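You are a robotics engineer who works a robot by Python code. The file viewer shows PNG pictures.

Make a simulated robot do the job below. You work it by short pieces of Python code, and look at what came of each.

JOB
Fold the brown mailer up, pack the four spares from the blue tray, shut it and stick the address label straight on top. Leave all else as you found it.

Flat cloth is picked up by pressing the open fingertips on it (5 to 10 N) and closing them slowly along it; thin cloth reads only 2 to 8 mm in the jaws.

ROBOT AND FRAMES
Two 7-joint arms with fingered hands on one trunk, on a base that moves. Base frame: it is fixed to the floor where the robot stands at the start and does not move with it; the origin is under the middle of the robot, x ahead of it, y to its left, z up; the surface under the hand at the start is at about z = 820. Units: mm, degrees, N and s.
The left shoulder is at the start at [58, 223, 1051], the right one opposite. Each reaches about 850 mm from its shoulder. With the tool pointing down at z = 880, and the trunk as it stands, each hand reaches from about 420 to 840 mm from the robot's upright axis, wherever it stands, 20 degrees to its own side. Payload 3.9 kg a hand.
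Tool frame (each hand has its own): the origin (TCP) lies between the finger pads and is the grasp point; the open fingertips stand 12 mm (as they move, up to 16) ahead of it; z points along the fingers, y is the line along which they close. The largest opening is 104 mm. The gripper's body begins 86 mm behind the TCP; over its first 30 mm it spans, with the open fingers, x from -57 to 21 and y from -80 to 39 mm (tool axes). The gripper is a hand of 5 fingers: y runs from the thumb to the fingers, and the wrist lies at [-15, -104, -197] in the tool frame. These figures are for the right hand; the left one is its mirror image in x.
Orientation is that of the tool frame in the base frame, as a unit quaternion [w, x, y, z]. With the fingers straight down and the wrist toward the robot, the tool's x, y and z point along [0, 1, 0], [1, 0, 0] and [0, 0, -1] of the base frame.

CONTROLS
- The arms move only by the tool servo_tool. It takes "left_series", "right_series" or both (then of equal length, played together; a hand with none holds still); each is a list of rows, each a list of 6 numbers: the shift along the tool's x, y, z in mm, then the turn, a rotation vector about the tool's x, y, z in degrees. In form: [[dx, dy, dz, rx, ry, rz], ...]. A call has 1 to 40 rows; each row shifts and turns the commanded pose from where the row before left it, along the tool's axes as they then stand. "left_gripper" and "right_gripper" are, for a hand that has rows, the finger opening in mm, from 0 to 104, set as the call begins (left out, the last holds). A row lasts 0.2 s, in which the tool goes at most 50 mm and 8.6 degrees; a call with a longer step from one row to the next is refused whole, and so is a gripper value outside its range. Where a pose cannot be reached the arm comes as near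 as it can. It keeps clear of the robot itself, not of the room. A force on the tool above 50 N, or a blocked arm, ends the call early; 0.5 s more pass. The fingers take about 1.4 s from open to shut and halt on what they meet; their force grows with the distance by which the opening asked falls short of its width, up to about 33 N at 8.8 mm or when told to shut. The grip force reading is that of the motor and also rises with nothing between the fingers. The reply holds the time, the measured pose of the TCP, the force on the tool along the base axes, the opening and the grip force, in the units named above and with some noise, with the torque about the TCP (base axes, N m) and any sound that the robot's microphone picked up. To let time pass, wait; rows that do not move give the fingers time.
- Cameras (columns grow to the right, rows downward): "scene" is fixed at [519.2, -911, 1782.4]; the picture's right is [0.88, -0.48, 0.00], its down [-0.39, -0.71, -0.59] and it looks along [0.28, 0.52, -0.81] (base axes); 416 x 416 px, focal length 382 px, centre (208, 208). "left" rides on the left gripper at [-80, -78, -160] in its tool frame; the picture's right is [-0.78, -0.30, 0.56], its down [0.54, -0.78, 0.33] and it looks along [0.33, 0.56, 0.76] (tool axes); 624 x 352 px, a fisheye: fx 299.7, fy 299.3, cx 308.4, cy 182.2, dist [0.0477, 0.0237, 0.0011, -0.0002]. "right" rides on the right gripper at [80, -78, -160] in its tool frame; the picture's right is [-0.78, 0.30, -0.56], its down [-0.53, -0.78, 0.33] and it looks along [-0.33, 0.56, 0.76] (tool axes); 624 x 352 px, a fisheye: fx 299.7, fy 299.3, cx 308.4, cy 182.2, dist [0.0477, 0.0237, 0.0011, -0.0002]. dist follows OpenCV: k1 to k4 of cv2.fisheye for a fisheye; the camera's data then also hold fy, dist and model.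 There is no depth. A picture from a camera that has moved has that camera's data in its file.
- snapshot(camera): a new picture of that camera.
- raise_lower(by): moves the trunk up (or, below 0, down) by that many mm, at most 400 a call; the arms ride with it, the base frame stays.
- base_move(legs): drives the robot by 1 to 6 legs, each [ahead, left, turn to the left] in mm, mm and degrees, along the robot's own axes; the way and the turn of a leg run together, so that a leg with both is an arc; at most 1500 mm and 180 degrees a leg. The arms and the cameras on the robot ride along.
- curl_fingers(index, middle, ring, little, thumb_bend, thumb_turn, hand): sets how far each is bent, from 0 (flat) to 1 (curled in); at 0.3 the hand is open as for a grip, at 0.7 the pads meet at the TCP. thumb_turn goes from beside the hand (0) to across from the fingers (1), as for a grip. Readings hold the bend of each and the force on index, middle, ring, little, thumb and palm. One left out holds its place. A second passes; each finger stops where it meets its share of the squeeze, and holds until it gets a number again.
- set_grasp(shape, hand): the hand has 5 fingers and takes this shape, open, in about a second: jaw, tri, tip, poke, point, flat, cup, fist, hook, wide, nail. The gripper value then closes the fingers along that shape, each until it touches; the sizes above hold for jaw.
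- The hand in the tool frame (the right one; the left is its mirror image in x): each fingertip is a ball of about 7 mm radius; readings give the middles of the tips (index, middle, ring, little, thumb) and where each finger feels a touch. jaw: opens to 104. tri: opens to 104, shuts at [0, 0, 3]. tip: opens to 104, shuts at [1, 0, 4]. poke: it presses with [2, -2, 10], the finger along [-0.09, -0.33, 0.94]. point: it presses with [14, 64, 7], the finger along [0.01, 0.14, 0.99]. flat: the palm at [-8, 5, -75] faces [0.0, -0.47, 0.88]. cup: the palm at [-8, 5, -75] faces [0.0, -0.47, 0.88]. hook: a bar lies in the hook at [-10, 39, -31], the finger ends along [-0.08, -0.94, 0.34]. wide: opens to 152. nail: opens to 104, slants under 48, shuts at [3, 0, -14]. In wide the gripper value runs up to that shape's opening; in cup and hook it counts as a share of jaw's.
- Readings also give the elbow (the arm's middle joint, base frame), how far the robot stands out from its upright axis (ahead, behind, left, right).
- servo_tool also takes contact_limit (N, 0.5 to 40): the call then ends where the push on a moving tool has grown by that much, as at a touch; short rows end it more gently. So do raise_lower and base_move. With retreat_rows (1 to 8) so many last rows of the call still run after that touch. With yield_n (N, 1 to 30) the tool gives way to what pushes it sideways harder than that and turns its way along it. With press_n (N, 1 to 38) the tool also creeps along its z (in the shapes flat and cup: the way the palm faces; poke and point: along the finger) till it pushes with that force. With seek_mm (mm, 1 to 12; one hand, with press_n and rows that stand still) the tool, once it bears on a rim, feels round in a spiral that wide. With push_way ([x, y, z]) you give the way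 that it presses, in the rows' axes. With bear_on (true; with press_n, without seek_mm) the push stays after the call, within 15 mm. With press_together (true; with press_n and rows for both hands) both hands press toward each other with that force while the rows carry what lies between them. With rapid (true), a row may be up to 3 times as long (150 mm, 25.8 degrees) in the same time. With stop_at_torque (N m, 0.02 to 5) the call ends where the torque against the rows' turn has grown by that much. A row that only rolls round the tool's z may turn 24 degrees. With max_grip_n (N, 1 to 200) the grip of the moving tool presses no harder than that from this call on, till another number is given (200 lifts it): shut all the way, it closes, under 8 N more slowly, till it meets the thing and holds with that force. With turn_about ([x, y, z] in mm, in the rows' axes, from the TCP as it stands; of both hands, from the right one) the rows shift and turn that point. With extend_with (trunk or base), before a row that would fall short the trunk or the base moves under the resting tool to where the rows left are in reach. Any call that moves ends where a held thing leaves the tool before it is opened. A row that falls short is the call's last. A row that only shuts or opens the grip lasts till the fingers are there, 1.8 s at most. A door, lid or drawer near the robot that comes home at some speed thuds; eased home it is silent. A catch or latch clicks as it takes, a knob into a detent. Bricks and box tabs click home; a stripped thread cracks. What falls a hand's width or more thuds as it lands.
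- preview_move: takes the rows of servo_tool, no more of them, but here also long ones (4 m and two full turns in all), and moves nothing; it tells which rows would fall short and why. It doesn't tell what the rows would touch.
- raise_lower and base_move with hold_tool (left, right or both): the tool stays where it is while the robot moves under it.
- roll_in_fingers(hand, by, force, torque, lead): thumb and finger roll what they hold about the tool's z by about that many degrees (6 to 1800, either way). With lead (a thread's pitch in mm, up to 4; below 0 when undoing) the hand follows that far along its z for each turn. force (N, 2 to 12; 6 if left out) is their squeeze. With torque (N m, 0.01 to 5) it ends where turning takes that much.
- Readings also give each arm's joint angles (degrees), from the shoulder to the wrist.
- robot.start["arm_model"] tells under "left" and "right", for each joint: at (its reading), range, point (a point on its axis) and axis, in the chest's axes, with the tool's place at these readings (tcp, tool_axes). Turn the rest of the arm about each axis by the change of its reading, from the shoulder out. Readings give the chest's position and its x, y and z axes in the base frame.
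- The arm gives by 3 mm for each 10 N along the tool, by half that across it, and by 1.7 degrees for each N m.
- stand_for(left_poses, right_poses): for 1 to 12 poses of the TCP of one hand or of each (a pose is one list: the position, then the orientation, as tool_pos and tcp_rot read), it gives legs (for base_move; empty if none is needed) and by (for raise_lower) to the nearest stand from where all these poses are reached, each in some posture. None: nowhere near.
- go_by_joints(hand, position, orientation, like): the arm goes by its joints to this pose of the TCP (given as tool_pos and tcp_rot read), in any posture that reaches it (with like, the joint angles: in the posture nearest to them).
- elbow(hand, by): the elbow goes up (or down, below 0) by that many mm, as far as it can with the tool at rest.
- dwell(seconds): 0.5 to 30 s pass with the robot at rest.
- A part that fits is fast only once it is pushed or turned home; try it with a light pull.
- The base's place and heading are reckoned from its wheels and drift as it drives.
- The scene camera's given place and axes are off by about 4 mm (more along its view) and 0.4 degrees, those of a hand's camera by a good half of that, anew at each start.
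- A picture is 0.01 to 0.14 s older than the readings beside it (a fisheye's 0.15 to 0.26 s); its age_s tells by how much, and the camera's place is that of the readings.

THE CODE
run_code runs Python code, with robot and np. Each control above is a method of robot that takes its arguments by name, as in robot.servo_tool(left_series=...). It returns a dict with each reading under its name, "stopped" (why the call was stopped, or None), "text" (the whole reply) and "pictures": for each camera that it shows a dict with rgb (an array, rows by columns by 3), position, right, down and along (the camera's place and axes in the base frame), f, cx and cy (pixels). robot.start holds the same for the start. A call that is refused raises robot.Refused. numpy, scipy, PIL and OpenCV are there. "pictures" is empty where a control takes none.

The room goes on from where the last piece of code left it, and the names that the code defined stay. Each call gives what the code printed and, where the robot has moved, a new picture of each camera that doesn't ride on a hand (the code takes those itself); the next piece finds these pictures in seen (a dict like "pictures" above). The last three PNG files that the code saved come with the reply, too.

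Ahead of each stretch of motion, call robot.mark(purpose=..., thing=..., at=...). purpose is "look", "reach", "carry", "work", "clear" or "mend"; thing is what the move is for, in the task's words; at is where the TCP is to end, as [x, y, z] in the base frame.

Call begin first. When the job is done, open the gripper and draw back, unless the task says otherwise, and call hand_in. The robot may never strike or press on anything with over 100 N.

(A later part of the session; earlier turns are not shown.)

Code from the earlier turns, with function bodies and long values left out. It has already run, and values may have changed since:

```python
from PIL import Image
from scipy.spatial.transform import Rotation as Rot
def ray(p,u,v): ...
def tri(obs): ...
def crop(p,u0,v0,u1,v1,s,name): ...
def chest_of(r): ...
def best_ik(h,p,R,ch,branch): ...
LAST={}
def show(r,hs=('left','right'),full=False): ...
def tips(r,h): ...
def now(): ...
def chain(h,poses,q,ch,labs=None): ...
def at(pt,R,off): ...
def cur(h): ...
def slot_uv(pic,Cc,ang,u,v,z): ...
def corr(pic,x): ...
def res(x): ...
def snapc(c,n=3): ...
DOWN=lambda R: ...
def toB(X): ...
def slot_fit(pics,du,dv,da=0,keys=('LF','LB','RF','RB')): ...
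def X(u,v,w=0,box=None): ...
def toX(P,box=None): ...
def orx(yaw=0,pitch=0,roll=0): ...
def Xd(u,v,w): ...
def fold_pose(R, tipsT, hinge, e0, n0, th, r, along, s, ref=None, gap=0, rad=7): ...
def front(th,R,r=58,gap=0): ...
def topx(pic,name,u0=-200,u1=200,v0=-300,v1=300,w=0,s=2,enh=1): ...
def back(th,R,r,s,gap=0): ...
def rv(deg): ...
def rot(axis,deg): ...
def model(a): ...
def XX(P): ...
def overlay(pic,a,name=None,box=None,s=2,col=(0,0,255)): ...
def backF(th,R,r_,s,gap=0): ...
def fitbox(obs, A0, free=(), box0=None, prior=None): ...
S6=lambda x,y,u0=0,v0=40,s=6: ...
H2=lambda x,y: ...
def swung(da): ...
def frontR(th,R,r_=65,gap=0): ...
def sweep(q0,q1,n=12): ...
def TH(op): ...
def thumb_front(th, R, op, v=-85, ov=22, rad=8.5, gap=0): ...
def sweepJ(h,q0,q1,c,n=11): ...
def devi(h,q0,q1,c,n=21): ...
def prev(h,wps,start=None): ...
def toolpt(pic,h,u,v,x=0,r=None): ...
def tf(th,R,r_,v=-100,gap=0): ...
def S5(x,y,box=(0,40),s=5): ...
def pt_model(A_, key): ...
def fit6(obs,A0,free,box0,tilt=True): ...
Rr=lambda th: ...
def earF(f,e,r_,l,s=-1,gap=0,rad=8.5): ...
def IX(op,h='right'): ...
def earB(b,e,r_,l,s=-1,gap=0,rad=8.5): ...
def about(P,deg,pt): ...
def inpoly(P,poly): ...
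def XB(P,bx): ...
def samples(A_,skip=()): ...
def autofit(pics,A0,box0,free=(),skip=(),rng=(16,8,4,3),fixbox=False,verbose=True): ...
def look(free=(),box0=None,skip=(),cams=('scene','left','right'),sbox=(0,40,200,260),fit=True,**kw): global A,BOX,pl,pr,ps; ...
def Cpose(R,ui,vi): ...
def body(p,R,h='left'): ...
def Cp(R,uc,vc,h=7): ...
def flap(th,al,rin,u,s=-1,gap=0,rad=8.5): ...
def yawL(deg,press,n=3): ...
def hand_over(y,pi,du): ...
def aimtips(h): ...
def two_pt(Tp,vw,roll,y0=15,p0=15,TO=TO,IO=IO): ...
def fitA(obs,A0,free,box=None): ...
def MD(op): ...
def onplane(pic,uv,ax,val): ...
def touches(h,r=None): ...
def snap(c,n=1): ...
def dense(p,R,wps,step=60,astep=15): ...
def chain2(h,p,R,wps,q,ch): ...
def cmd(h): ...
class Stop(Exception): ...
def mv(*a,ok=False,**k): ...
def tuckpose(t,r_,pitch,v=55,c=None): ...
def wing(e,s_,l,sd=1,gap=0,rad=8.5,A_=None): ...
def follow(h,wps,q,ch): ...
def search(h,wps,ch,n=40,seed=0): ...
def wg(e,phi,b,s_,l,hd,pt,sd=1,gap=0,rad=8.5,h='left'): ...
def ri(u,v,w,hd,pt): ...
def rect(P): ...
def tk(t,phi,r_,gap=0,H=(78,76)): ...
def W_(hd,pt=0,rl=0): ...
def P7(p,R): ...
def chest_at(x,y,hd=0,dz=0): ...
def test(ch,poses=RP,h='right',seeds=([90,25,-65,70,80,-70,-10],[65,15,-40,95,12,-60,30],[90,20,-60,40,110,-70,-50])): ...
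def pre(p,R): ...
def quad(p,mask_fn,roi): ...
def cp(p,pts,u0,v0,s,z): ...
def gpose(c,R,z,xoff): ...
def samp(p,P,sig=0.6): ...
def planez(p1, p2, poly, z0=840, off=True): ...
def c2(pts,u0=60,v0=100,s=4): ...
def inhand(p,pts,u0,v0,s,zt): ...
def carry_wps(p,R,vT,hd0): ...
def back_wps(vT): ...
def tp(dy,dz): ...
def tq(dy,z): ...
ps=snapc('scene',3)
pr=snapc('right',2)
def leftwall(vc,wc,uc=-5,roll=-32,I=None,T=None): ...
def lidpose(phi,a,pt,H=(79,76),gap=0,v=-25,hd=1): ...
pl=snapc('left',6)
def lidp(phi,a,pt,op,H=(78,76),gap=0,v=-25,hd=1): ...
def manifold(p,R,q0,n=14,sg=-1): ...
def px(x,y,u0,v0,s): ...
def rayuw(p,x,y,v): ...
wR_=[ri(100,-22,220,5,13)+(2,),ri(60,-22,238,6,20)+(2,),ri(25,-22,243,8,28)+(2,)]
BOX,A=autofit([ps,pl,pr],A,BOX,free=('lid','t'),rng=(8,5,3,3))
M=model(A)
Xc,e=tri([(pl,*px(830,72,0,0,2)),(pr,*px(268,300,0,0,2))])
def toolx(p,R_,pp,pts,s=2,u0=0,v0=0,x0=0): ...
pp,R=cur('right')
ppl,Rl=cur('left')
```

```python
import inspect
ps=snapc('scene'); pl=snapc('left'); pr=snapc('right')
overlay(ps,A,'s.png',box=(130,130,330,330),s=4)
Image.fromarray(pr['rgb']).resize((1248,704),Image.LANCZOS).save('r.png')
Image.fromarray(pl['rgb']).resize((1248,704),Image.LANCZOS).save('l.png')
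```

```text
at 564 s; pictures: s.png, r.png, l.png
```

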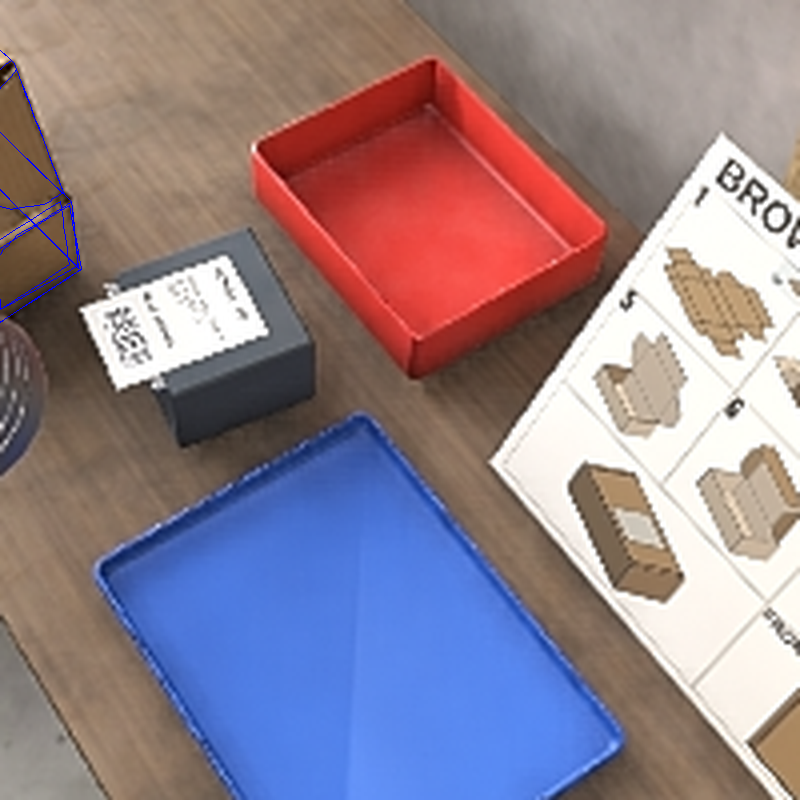

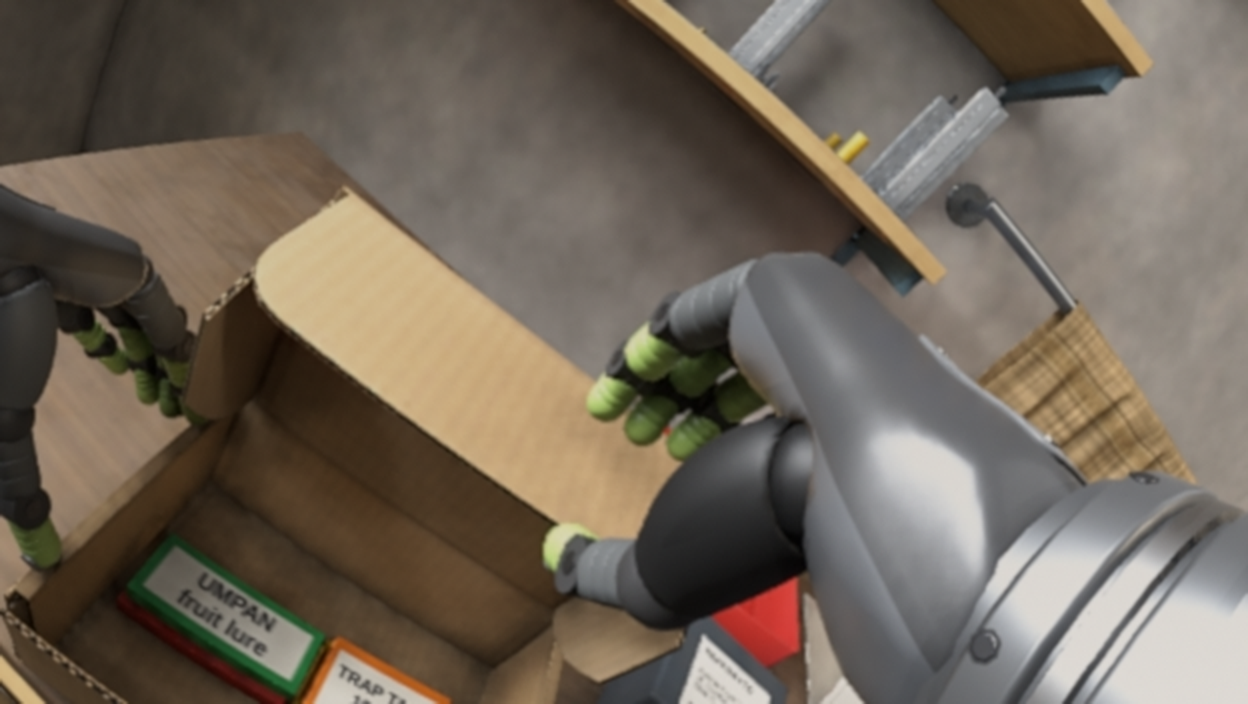

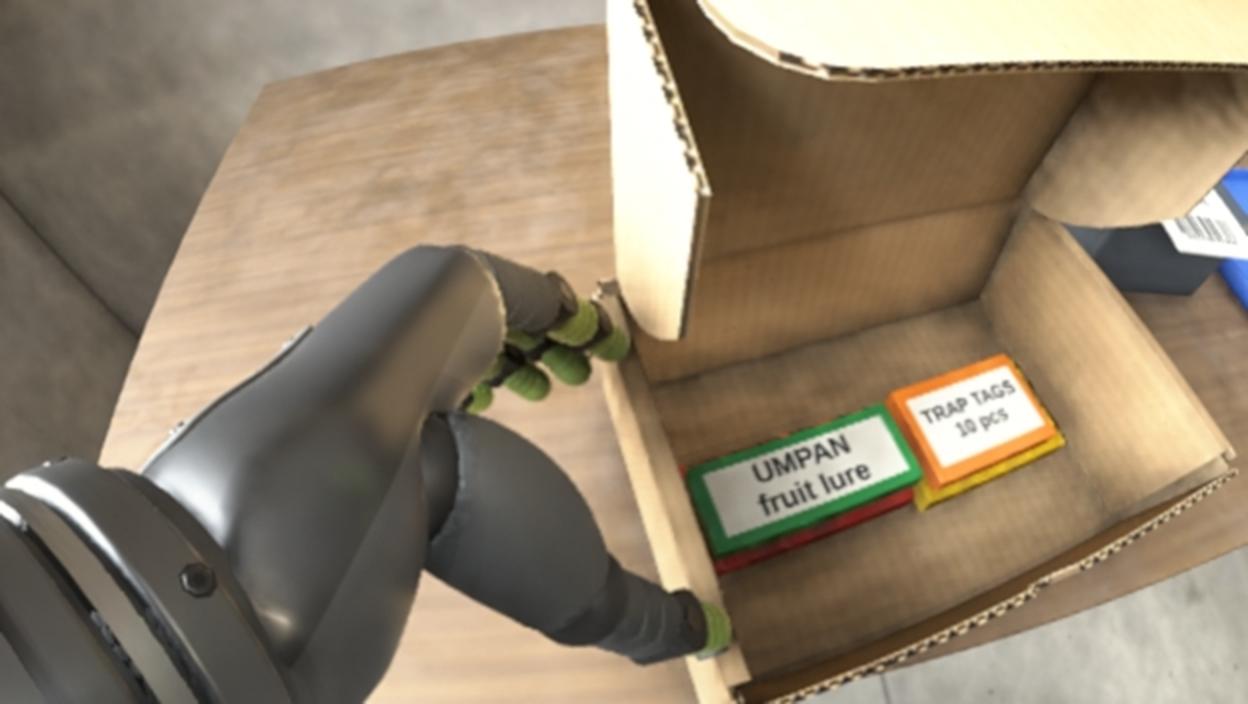

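```python
look(free=('lid','t','f','b'),rng=(5,3),sbox=(0,60,200,260))
M=model(A); print(M['t'].round(1)); print(M['lid'].round(1))
r=LAST['r']; print(r['right_fingertips'], r['right_gripper_width'])
```

```text
box [-144.2 -132.6    8. ] {'lid': 7.0, 't': 95.3, 'f': 86.0, 'b': 87.6} n [51, 120, 61] med res 0.5
L [[47.0, 119.0, 84.0], [47.0, 133.0, 75.0], [49.0, 149.0, 70.0], [46.0, 170.0, 76.0], [-56.0, 119.0, 85.0]]
R [[28.0, -23.0, 243.0], [30.0, -41.0, 243.0], [31.0, -56.0, 247.0], [28.0, -72.0, 258.0], [-18.0, -36.0, 220.0]]
[[  68.2 -103.   226.4]
 [  13.1 -103.   216.8]
 [   0.3  -97.   214.6]
 [  -4.7  -85.   213.7]
 [  -4.7   85.   213.7]
 [   0.3   97.   214.6]
 [  13.1  103.   216.8]
 [  68.2  103.   226.4]]
[[  80.3 -107.    76.9]
 [  68.2 -107.   226.4]
 [  68.2  107.   226.4]
 [  80.3  107.    76.9]]
[[6.5, 26.5, 4.0], [-11.3, 25.9, 4.3], [-26.9, 27.5, 0.3], [-42.0, 27.7, -12.3], [0.4, -25.6, 3.0]] 37.5
at 564 s; pictures: s.png, l.png, r.png
```

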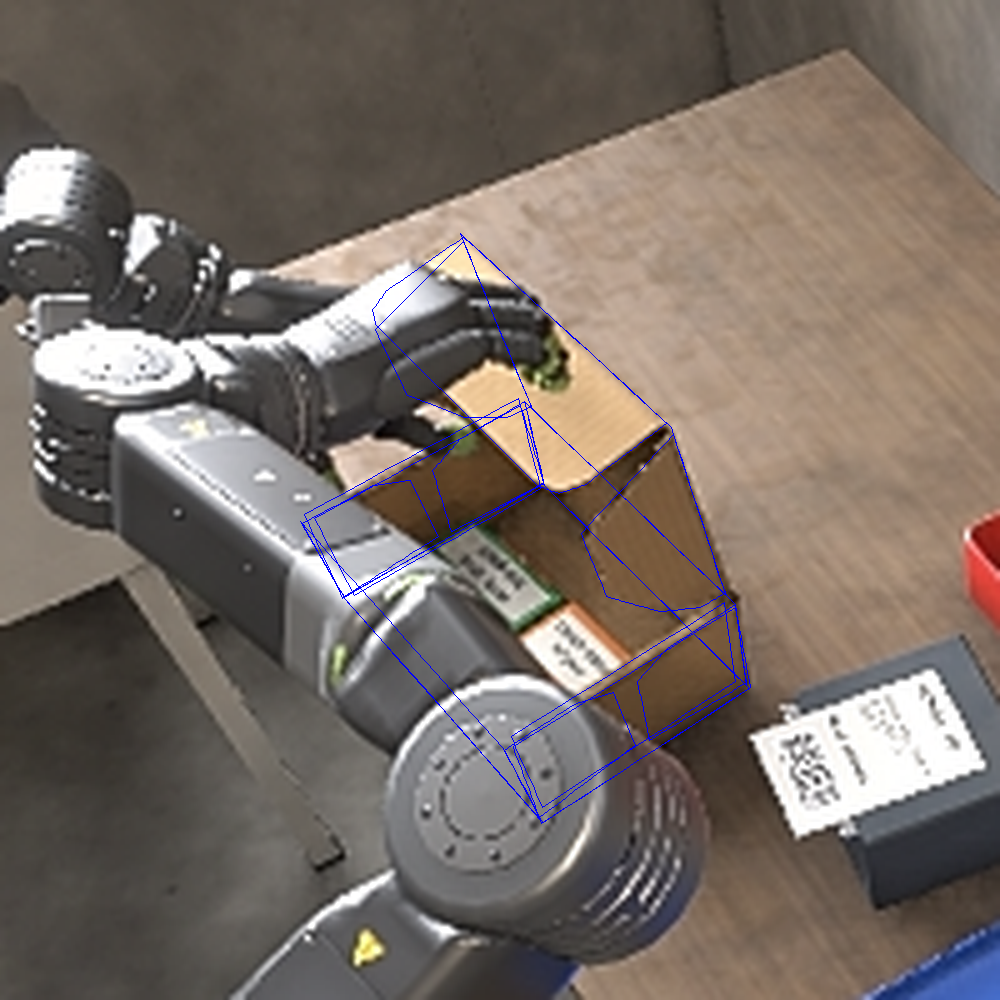

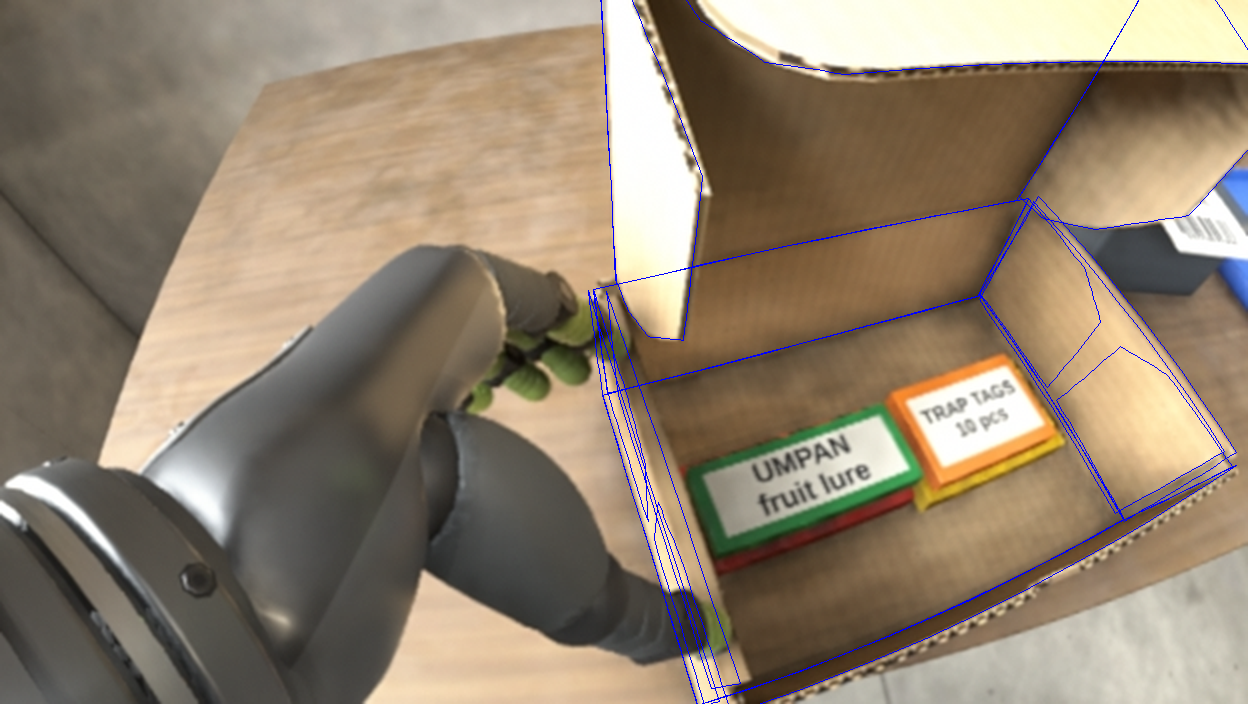

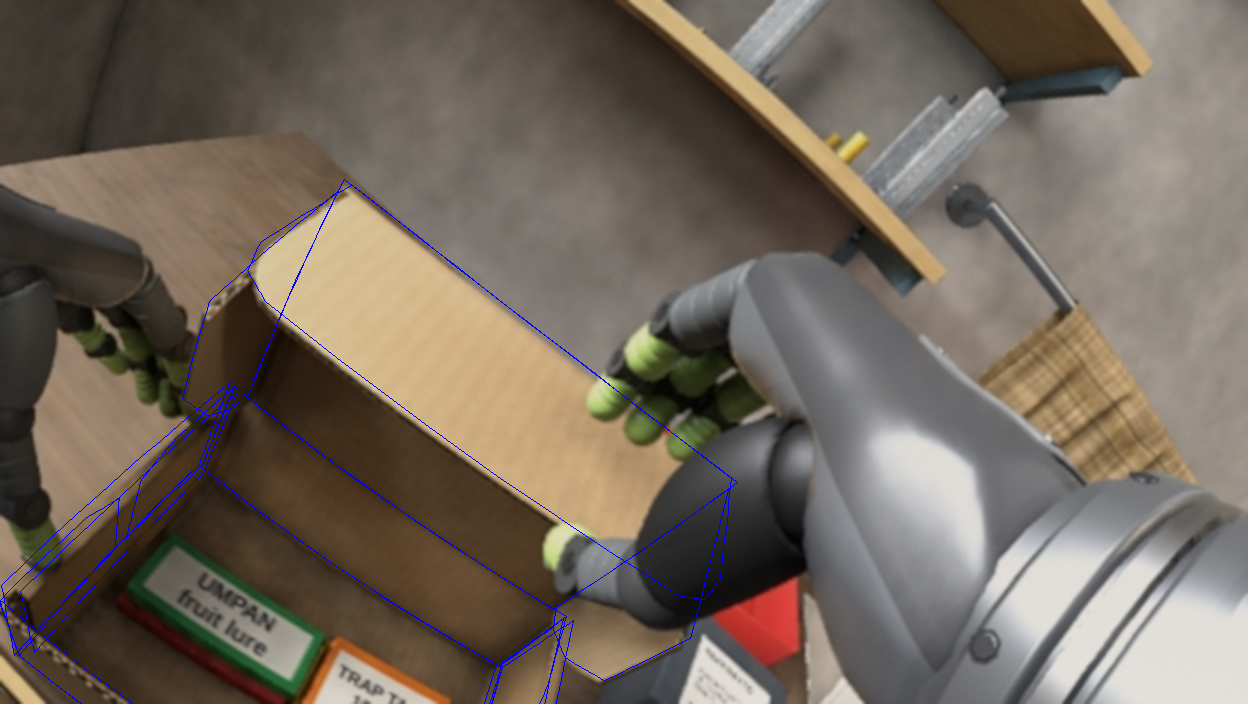

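```python
Hh=np.array([79.5,76.5])
def tfr(phi,t):
    f=np.radians(phi); a=np.radians(phi+t)
    return Hh+150*np.array([-np.sin(f),np.cos(f)]), np.array([-np.sin(a),np.cos(a)]), np.array([np.cos(a),np.sin(a)])
def Rv(deg): # rotation about the box's v axis; + raises the pitch
    return Rot.from_rotvec(-np.radians(deg)*Xd(0,1,0)/np.linalg.norm(Xd(0,1,0))).as_matrix()
def under(phi,t,rt,op,p0,hd,gap=0,v=-35):
    C_,s,m=tfr(phi,t); T=C_+rt*s-(8.9+gap)*m
    R=Rv(phi+t-100)@orx(hd,p0); wp=at(X(T[0],v,T[1]),R,np.array([0.4,-(op/2+7),3.]))
    out=[]
    for tip in ([6.5,op/2+7.7,4],[-11.3,op/2+7.2,4.3],[-27,op/2+8.7,.3]):
        I=toX(wp[0]+R@np.array(tip))[[0,2]]-C_; out.append((round(I@s),round(I@m-8.9,1)))
    return wp,T.round(),out
r=LAST['r']; ch=chest_of(r); q0=np.array(r['right_joint angles'])
print(tfr(5,95)[0], tfr(5,95)[0]+74*tfr(5,95)[1])
for hd,p0 in ((10,50),(13,54)):
    S=[under(5,95,92,28,p0-10,hd,gap=1),under(5,95,85,28,p0,hd,gap=4),under(5,95,67,28,p0,hd,gap=4),under(5,95,66,12,p0,hd),under(7,75,62,8,p0+8,hd),under(9,50,61,8,p0+8,hd),under(11,22,60,8,p0+8,hd)]
    for s in S: print(s[1],s[2])
    chain2('right',*cur('right'),[s[0] for s in S],q0,ch)
```

```text
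[ 66.42663859 225.92920471] [ -6.44913514 213.07923957]
[-22. 200.] [(56, np.float64(2.0)), (53, np.float64(0.9)), (51, np.float64(4.6))]
[-15. 198.] [(53, np.float64(5.1)), (50, np.float64(4.1)), (49, np.float64(7.6))]
[  3. 202.] [(35, np.float64(5.1)), (32, np.float64(4.1)), (31, np.float64(7.6))]
[  3. 206.] [(46, np.float64(-1.2)), (43, np.float64(-2.3)), (42, np.float64(1.3))]
[ -1. 225.] [(47, np.float64(-1.4)), (44, np.float64(-2.5)), (44, np.float64(0.8))]
[ -1. 248.] [(46, np.float64(-1.4)), (43, np.float64(-2.5)), (43, np.float64(0.8))]
[ 11. 269.] [(45, np.float64(-1.4)), (42, np.float64(-2.5)), (42, np.float64(0.8))]
0 [ 610. -108. 1039.] [121   5 -94 111  33 -93 101] 0.0 0.0 elb [ 551. -475. 1167.] wr [ 426. -203. 1122.]
1 [ 614. -107. 1039.] [ 120    4 -100  114   21  -96  106] 0.0 0.0 elb [ 551. -469. 1162.] wr [ 420. -207. 1086.]
2 [ 632. -103. 1042.] [ 120    5 -100  111   20  -93  105] 0.0 0.0 elb [ 552. -473. 1161.] wr [ 437. -203. 1089.]
3 [ 627. -105. 1040.] [ 120    5 -100  112   20  -94  106] 0.0 0.0 elb [ 552. -473. 1161.] wr [ 432. -204. 1087.]
4 [ 624. -107. 1057.] [121   7 -93 109  33 -90 100] 0.0 0.0 elb [ 552. -484. 1169.] wr [ 440. -204. 1139.]
5 [ 627. -106. 1077.] [121   7 -81  94  59 -88  84] 0.0 0.0 elb [ 550. -484. 1172.] wr [ 490. -192. 1231.]
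6 [ 640. -103. 1093.] [120  -1 -72  63  79 -94  64] 0.0 0.0 elb [ 540. -442. 1171.] wr [ 584. -171. 1299.]
[-22. 200.] [(58, np.float64(4.6)), (54, np.float64(3.4)), (52, np.float64(6.9))]
[-15. 198.] [(56, np.float64(7.5)), (52, np.float64(6.2)), (50, np.float64(9.5))]
[  3. 202.] [(38, np.float64(7.5)), (34, np.float64(6.2)), (32, np.float64(9.5))]
[  3. 206.] [(48, np.float64(0.3)), (44, np.float64(-0.9)), (42, np.float64(2.4))]
[ -1. 225.] [(49, np.float64(-0.2)), (45, np.float64(-1.5)), (44, np.float64(1.5))]
[ -1. 248.] [(48, np.float64(-0.2)), (44, np.float64(-1.5)), (43, np.float64(1.5))]
[ 11. 269.] [(47, np.float64(-0.2)), (43, np.float64(-1.5)), (42, np.float64(1.5))]
0 [ 609. -108. 1039.] [120   7 -96 114  27 -91 102] 0.0 0.0 elb [ 554. -483. 1163.] wr [ 425. -214. 1109.]
1 [ 613. -107. 1040.] [ 119    6 -102  116   14  -95  107] 0.0 0.0 elb [ 555. -476. 1156.] wr [ 421. -218. 1071.]
2 [ 630. -103. 1043.] [ 119    7 -102  114   14  -92  107] 0.0 0.0 elb [ 556. -481. 1156.] wr [ 438. -214. 1074.]
3 [ 626. -105. 1040.] [ 119    7 -102  115   14  -93  107] 0.0 0.0 elb [ 556. -481. 1155.] wr [ 435. -216. 1072.]
4 [ 623. -107. 1057.] [120   9 -94 113  27 -89 103] 0.0 0.0 elb [ 555. -493. 1164.] wr [ 439. -216. 1124.]
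5 [ 627. -106. 1078.] [121   9 -82  98  55 -84  88] 0.0 0.0 elb [ 553. -497. 1171.] wr [ 484. -205. 1218.]
6 [ 640. -103. 1094.] [120   3 -73  70  78 -90  68] 0.0 0.0 elb [ 546. -460. 1168.] wr [ 574. -185. 1291.]
at 564 s; pictures: none, as the robot has not moved
```

```python
hd,p0=12,54
S=[under(5,95,94,28,p0-12,hd,gap=0),under(5,95,85,28,p0,hd,gap=4),under(5,95,66,28,p0,hd,gap=4)]
robot.mark(purpose='mend',thing='over-creased tuck flap of the mailer',at=S[-1][0][0].round().tolist())
mv(right=[S[0][0],S[1][0],S[2][0]+(2,)],right_gripper=28)
print(LAST['r']['right_fingertips'],touches('right'))
look(fit=False,sbox=(0,60,200,260))
```

```text
t 566.0 stopped: None
  right pos [ 629.3 -101.9 1042.5] B [-128.2 -162.2  220. ] F [-0.6, 0.3, -0.8] T [-0.01, 0.01, 0.0] w 27.5 ff [0.0, 0.1, 0.1, 0.0, 0.1, 0.0] q [120, 5, -103, 113, 15, -93, 107] elb [554.1, -473.9, 1159.4]
  extra {'left_still pressing with': 12, 'left_touch': [[-5.5, 54.6, 10.4], None, None, None, [-1.3, -57.3, 9.4]], "right joints allow a turn about the tool's z of": [70.0, -150.0], 'stops so far': 1}
   err right [-2.1  1.4 -0.5] 0.4
[[6.3, 20.8, 3.9], [-11.1, 22.4, 4.1], [-26.6, 21.5, 0.2], [-42.2, 24.5, -12.6], [-0.7, -22.2, 3.7]] []
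L [[47.0, 119.0, 84.0], [47.0, 133.0, 75.0], [49.0, 149.0, 70.0], [46.0, 170.0, 76.0], [-56.0, 119.0, 85.0]]
R [[25.0, -22.0, 235.0], [30.0, -39.0, 236.0], [30.0, -55.0, 237.0], [24.0, -72.0, 247.0], [2.0, -34.0, 200.0]]
at 566 s; pictures: scene, s.png, l.png, r.png
```

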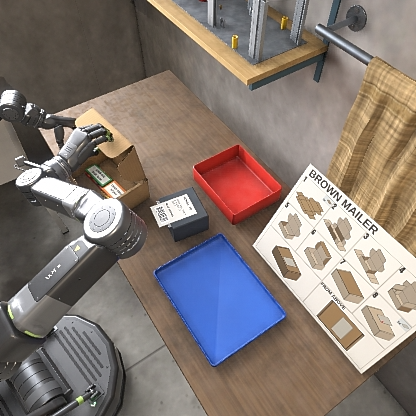

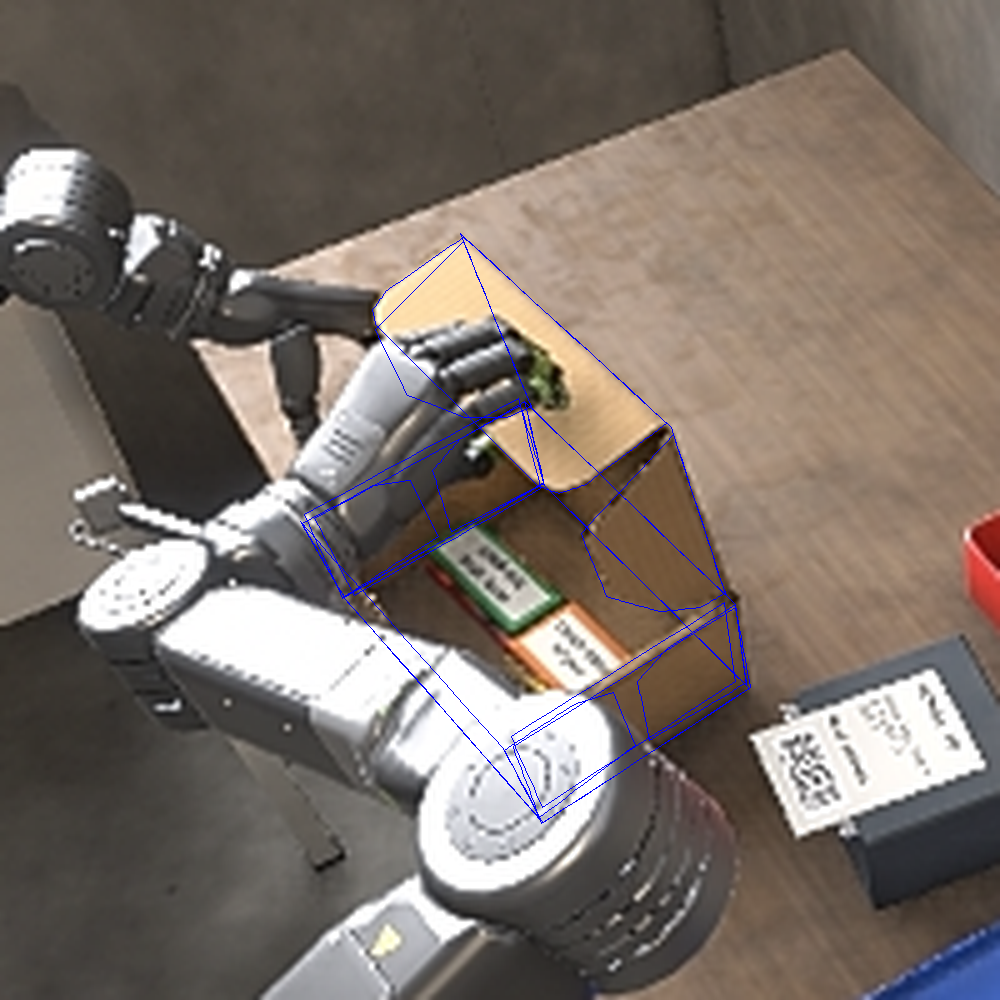

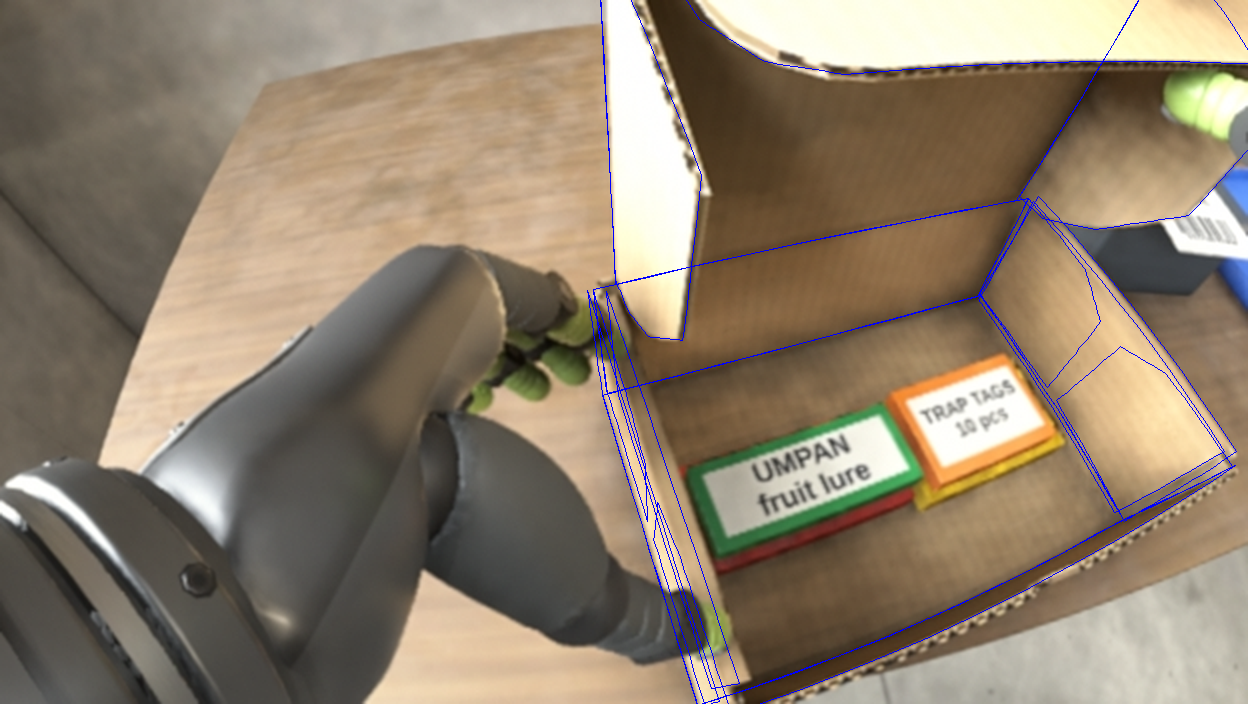

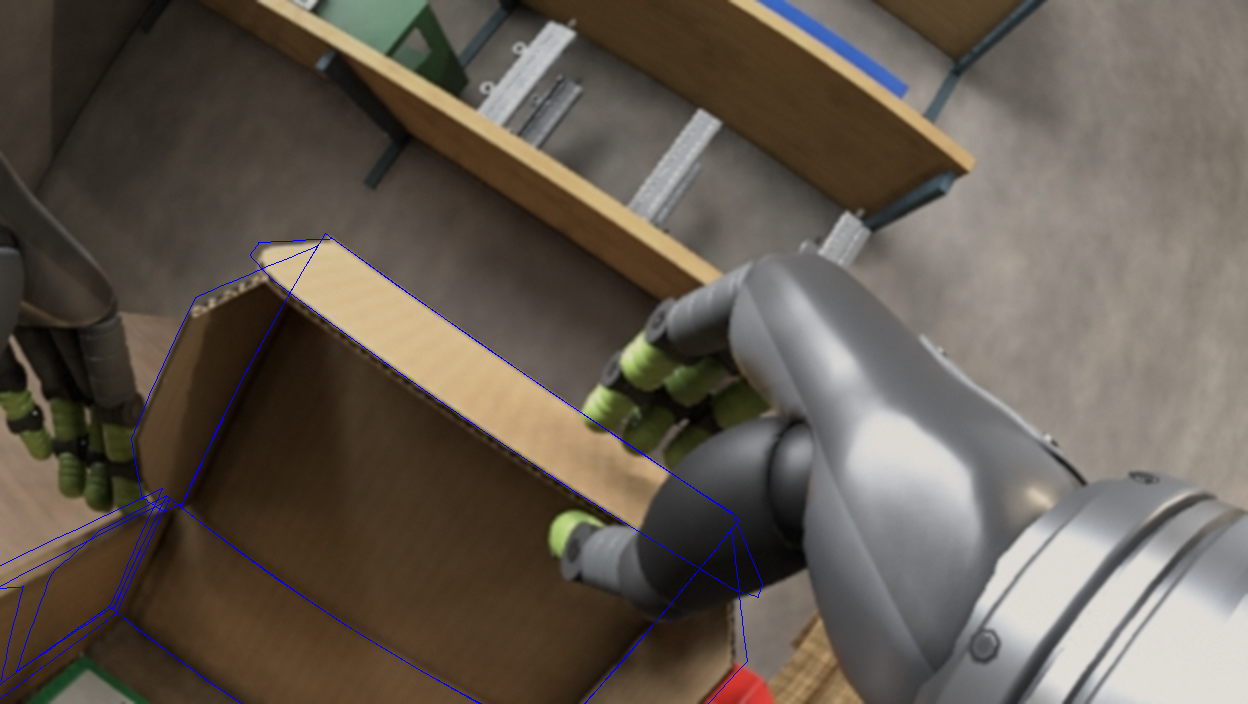

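```python
S=[under(5,93,63,10,55,hd),under(6,82,61,8,60,hd),under(7,72,60,8,62,hd)]
robot.mark(purpose='mend',thing='bend the tuck flap back',at=S[-1][0][0].round().tolist())
mv(right=[S[0][0]+(3,),S[1][0]+(2,),S[2][0]+(2,)],right_gripper=5)
print(LAST['r']['right_fingertips'],touches('right'))
A.update(t=72,lid=9.4)
look(free=('lid','t'),rng=(12,6,3),fixbox=True,sbox=(0,60,200,260))
```

```text
t 567.9 stopped: None
  right pos [ 623.8 -105.1 1064.7] B [-134.  -164.9  242.2] F [-1.8, 1.9, 5.2] T [0.07, -0.32, 0.03] w 9.9 ff [12.9, 7.0, 2.2, 0.1, 17.1, 0.0] q [121, 9, -93, 111, 30, -88, 102] elb [554.2, -496.7, 1170.1]
  extra {'left_still pressing with': 12, 'left_touch': [[-5.9, 54.8, 10.5], None, None, None, [-0.9, -57.8, 10.0]], 'right_touch': [[5.4, 7.3, 5.8], [-14.0, 9.0, 10.5], [-27.9, 5.4, 3.1], None, [1.2, -4.0, -8.3]], "right joints allow a turn about the tool's z of": [90.0, -70.0], 'stops so far': 1}
   err right [-1.6  1.1  4.6] 1.0
[[6.8, 10.0, 2.7], [-11.0, 12.1, 3.0], [-28.9, 9.5, 0.1], [-42.2, 10.5, -12.1], [0.6, -3.9, 0.3]] [[13.7, -26.3, 243.2], [21.9, -44.2, 239.5], [17.2, -59.5, 241.6], None, [-2.9, -34.2, 245.7]]
box [-144.2 -132.6    8. ] {'lid': 10.1, 't': 62.5} n [63, 109, 41] med res 0.73
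L [[47.0, 119.0, 84.0], [47.0, 133.0, 75.0], [48.0, 149.0, 69.0], [46.0, 170.0, 75.0], [-57.0, 119.0, 85.0]]
R [[13.0, -25.0, 247.0], [19.0, -42.0, 247.0], [18.0, -61.0, 246.0], [14.0, -76.0, 255.0], [3.0, -33.0, 239.0]]
at 568 s; pictures: scene, s.png, l.png, r.png
```

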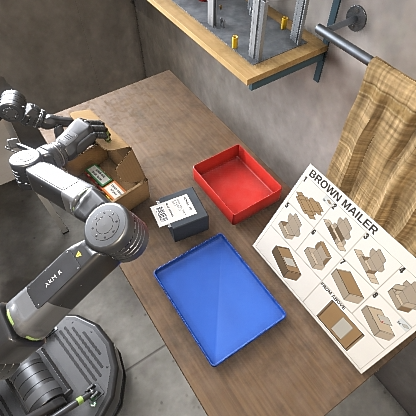

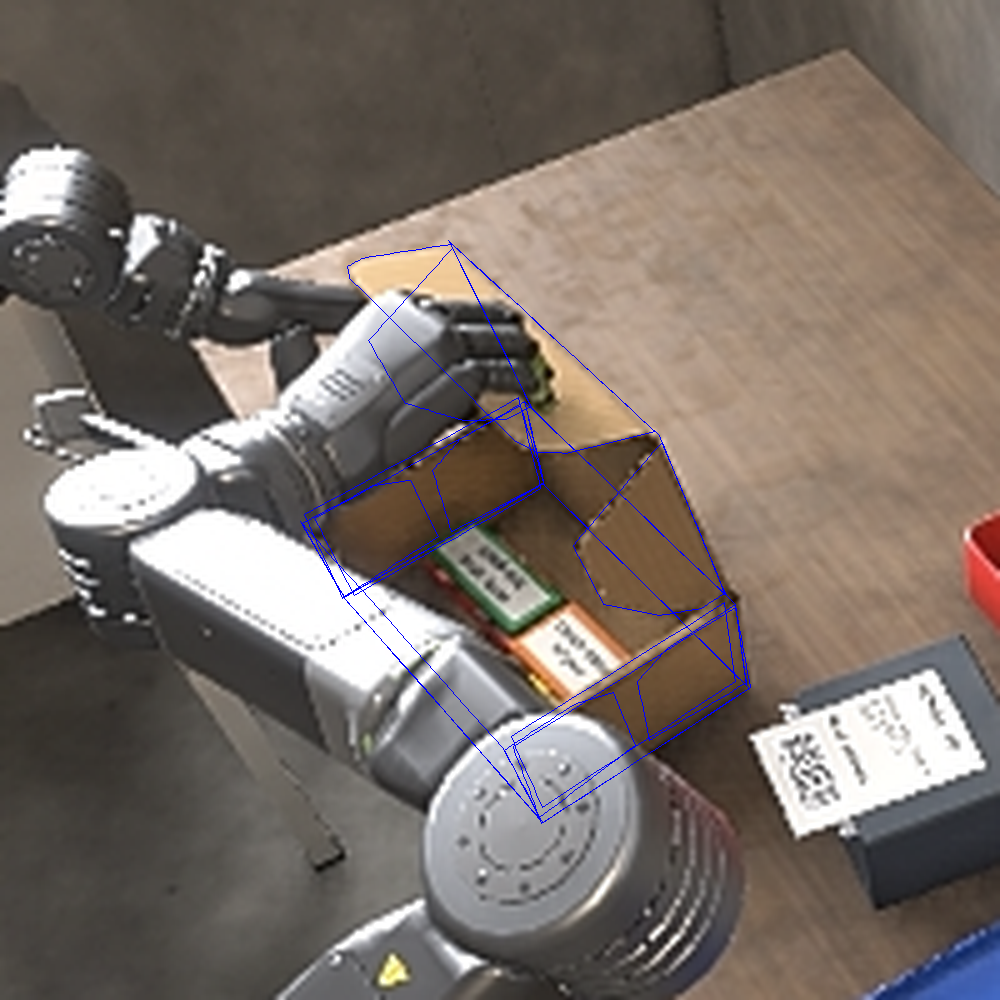

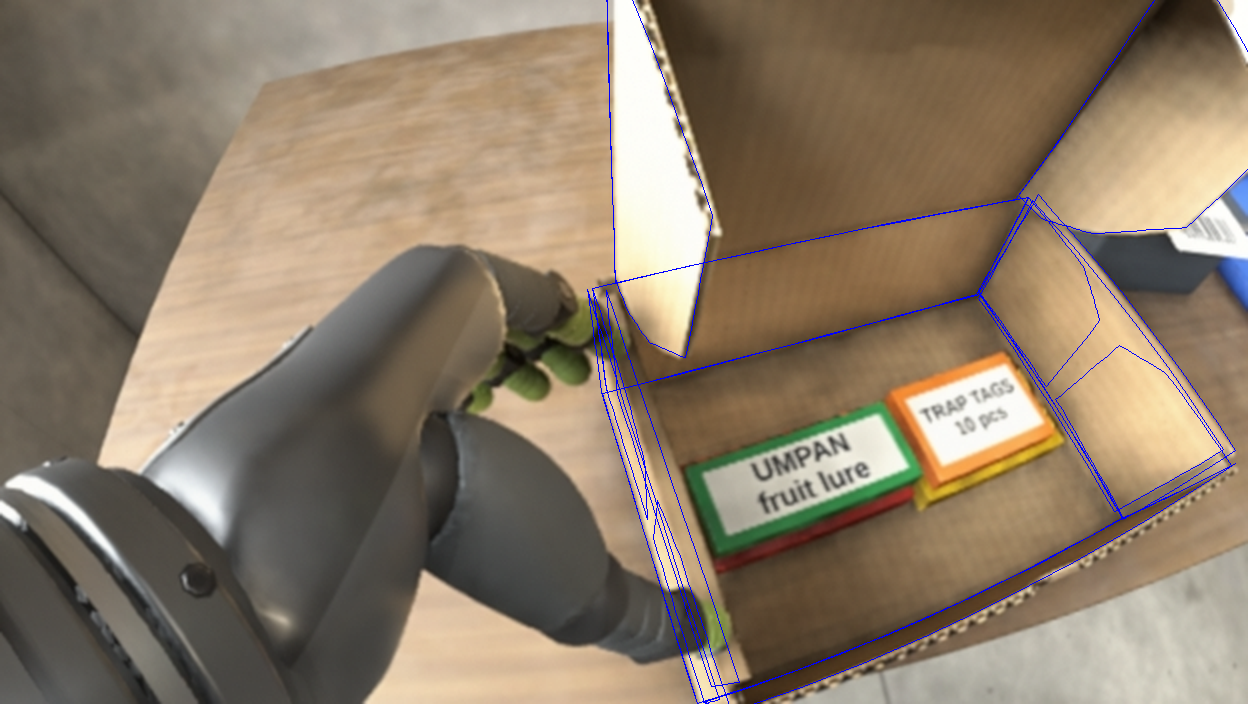

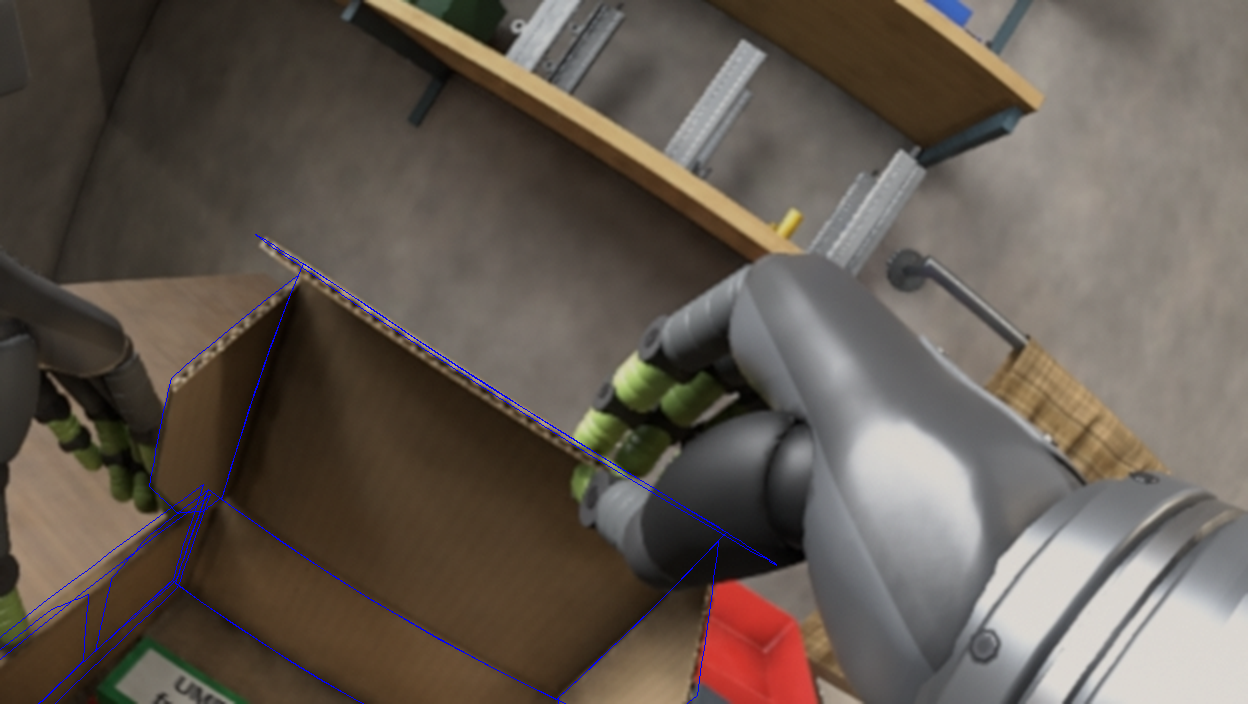

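```python
p_,R_=cur('right'); f0,t0=7.7,62.5
def carry(phi,t,pull=0):
    C0=tfr(f0,t0)[0]; C1,s,m=tfr(phi,t); Q=Rv(phi+t-f0-t0)
    return (X(C1[0]+pull*s[0],0,C1[1]+pull*s[1])+Q@(p_-X(C0[0],0,C0[1])),Q@R_)
S=[carry(8.5,52),carry(9.5,42),carry(10.5,32,-0.5),carry(11.5,23,-1)]
robot.mark(purpose='mend',thing='bend the tuck flap back',at=S[-1][0].round().tolist())
mv(right=S,start={'right':cmd('right')})
print(LAST['r']['right_fingertips'],touches('right'))
A.update(t=23,lid=13.9)
look(free=('lid','t'),rng=(12,6,3),fixbox=True,sbox=(0,60,200,260))
```

```text
cmd offset right [ 1.9 -0.9 -4.4 -0.1  0.6 -0.5]
t 570.1 stopped: None
  right pos [ 635.  -102.4 1090.6] B [-122.6 -163.2  268.1] F [1.0, 1.1, 1.7] T [0.02, -0.08, -0.02] w 7.4 ff [5.7, 3.1, 0.6, 0.0, 8.3, 0.0] q [122, 6, -79, 83, 71, -85, 76] elb [546.4, -482.7, 1181.2]
  extra {'left_still pressing with': 12, 'left_touch': [[-6.1, 55.0, 10.7], None, None, None, [-1.1, -57.5, 9.2]], 'right_touch': [[5.2, 4.9, 5.4], [-11.2, 5.8, 9.5], [-26.5, 3.1, 1.5], None, [1.0, -5.4, -7.9]], "right joints allow a turn about the tool's z of": [60.0, -120.0], 'stops so far': 1}
   err right [0.7 0.3 0.2] 0.5
[[5.7, 9.3, 2.9], [-10.6, 10.3, 3.1], [-27.2, 8.2, -0.6], [-41.6, 8.4, -12.4], [0.1, -6.1, 0.9]] [[21.8, -26.7, 264.3], [25.2, -41.8, 257.5], [23.7, -58.5, 262.3], None, [11.0, -34.4, 275.4]]
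box [-144.2 -132.6    8. ] {'lid': 14.1, 't': 25.5} n [77, 111, 81] med res 0.75
L [[47.0, 119.0, 84.0], [47.0, 133.0, 75.0], [49.0, 149.0, 69.0], [46.0, 170.0, 75.0], [-56.0, 119.0, 85.0]]
R [[26.0, -26.0, 267.0], [29.0, -42.0, 264.0], [29.0, -59.0, 265.0], [30.0, -75.0, 274.0], [11.0, -34.0, 267.0]]
at 570 s; pictures: scene, s.png, l.png, r.png
```

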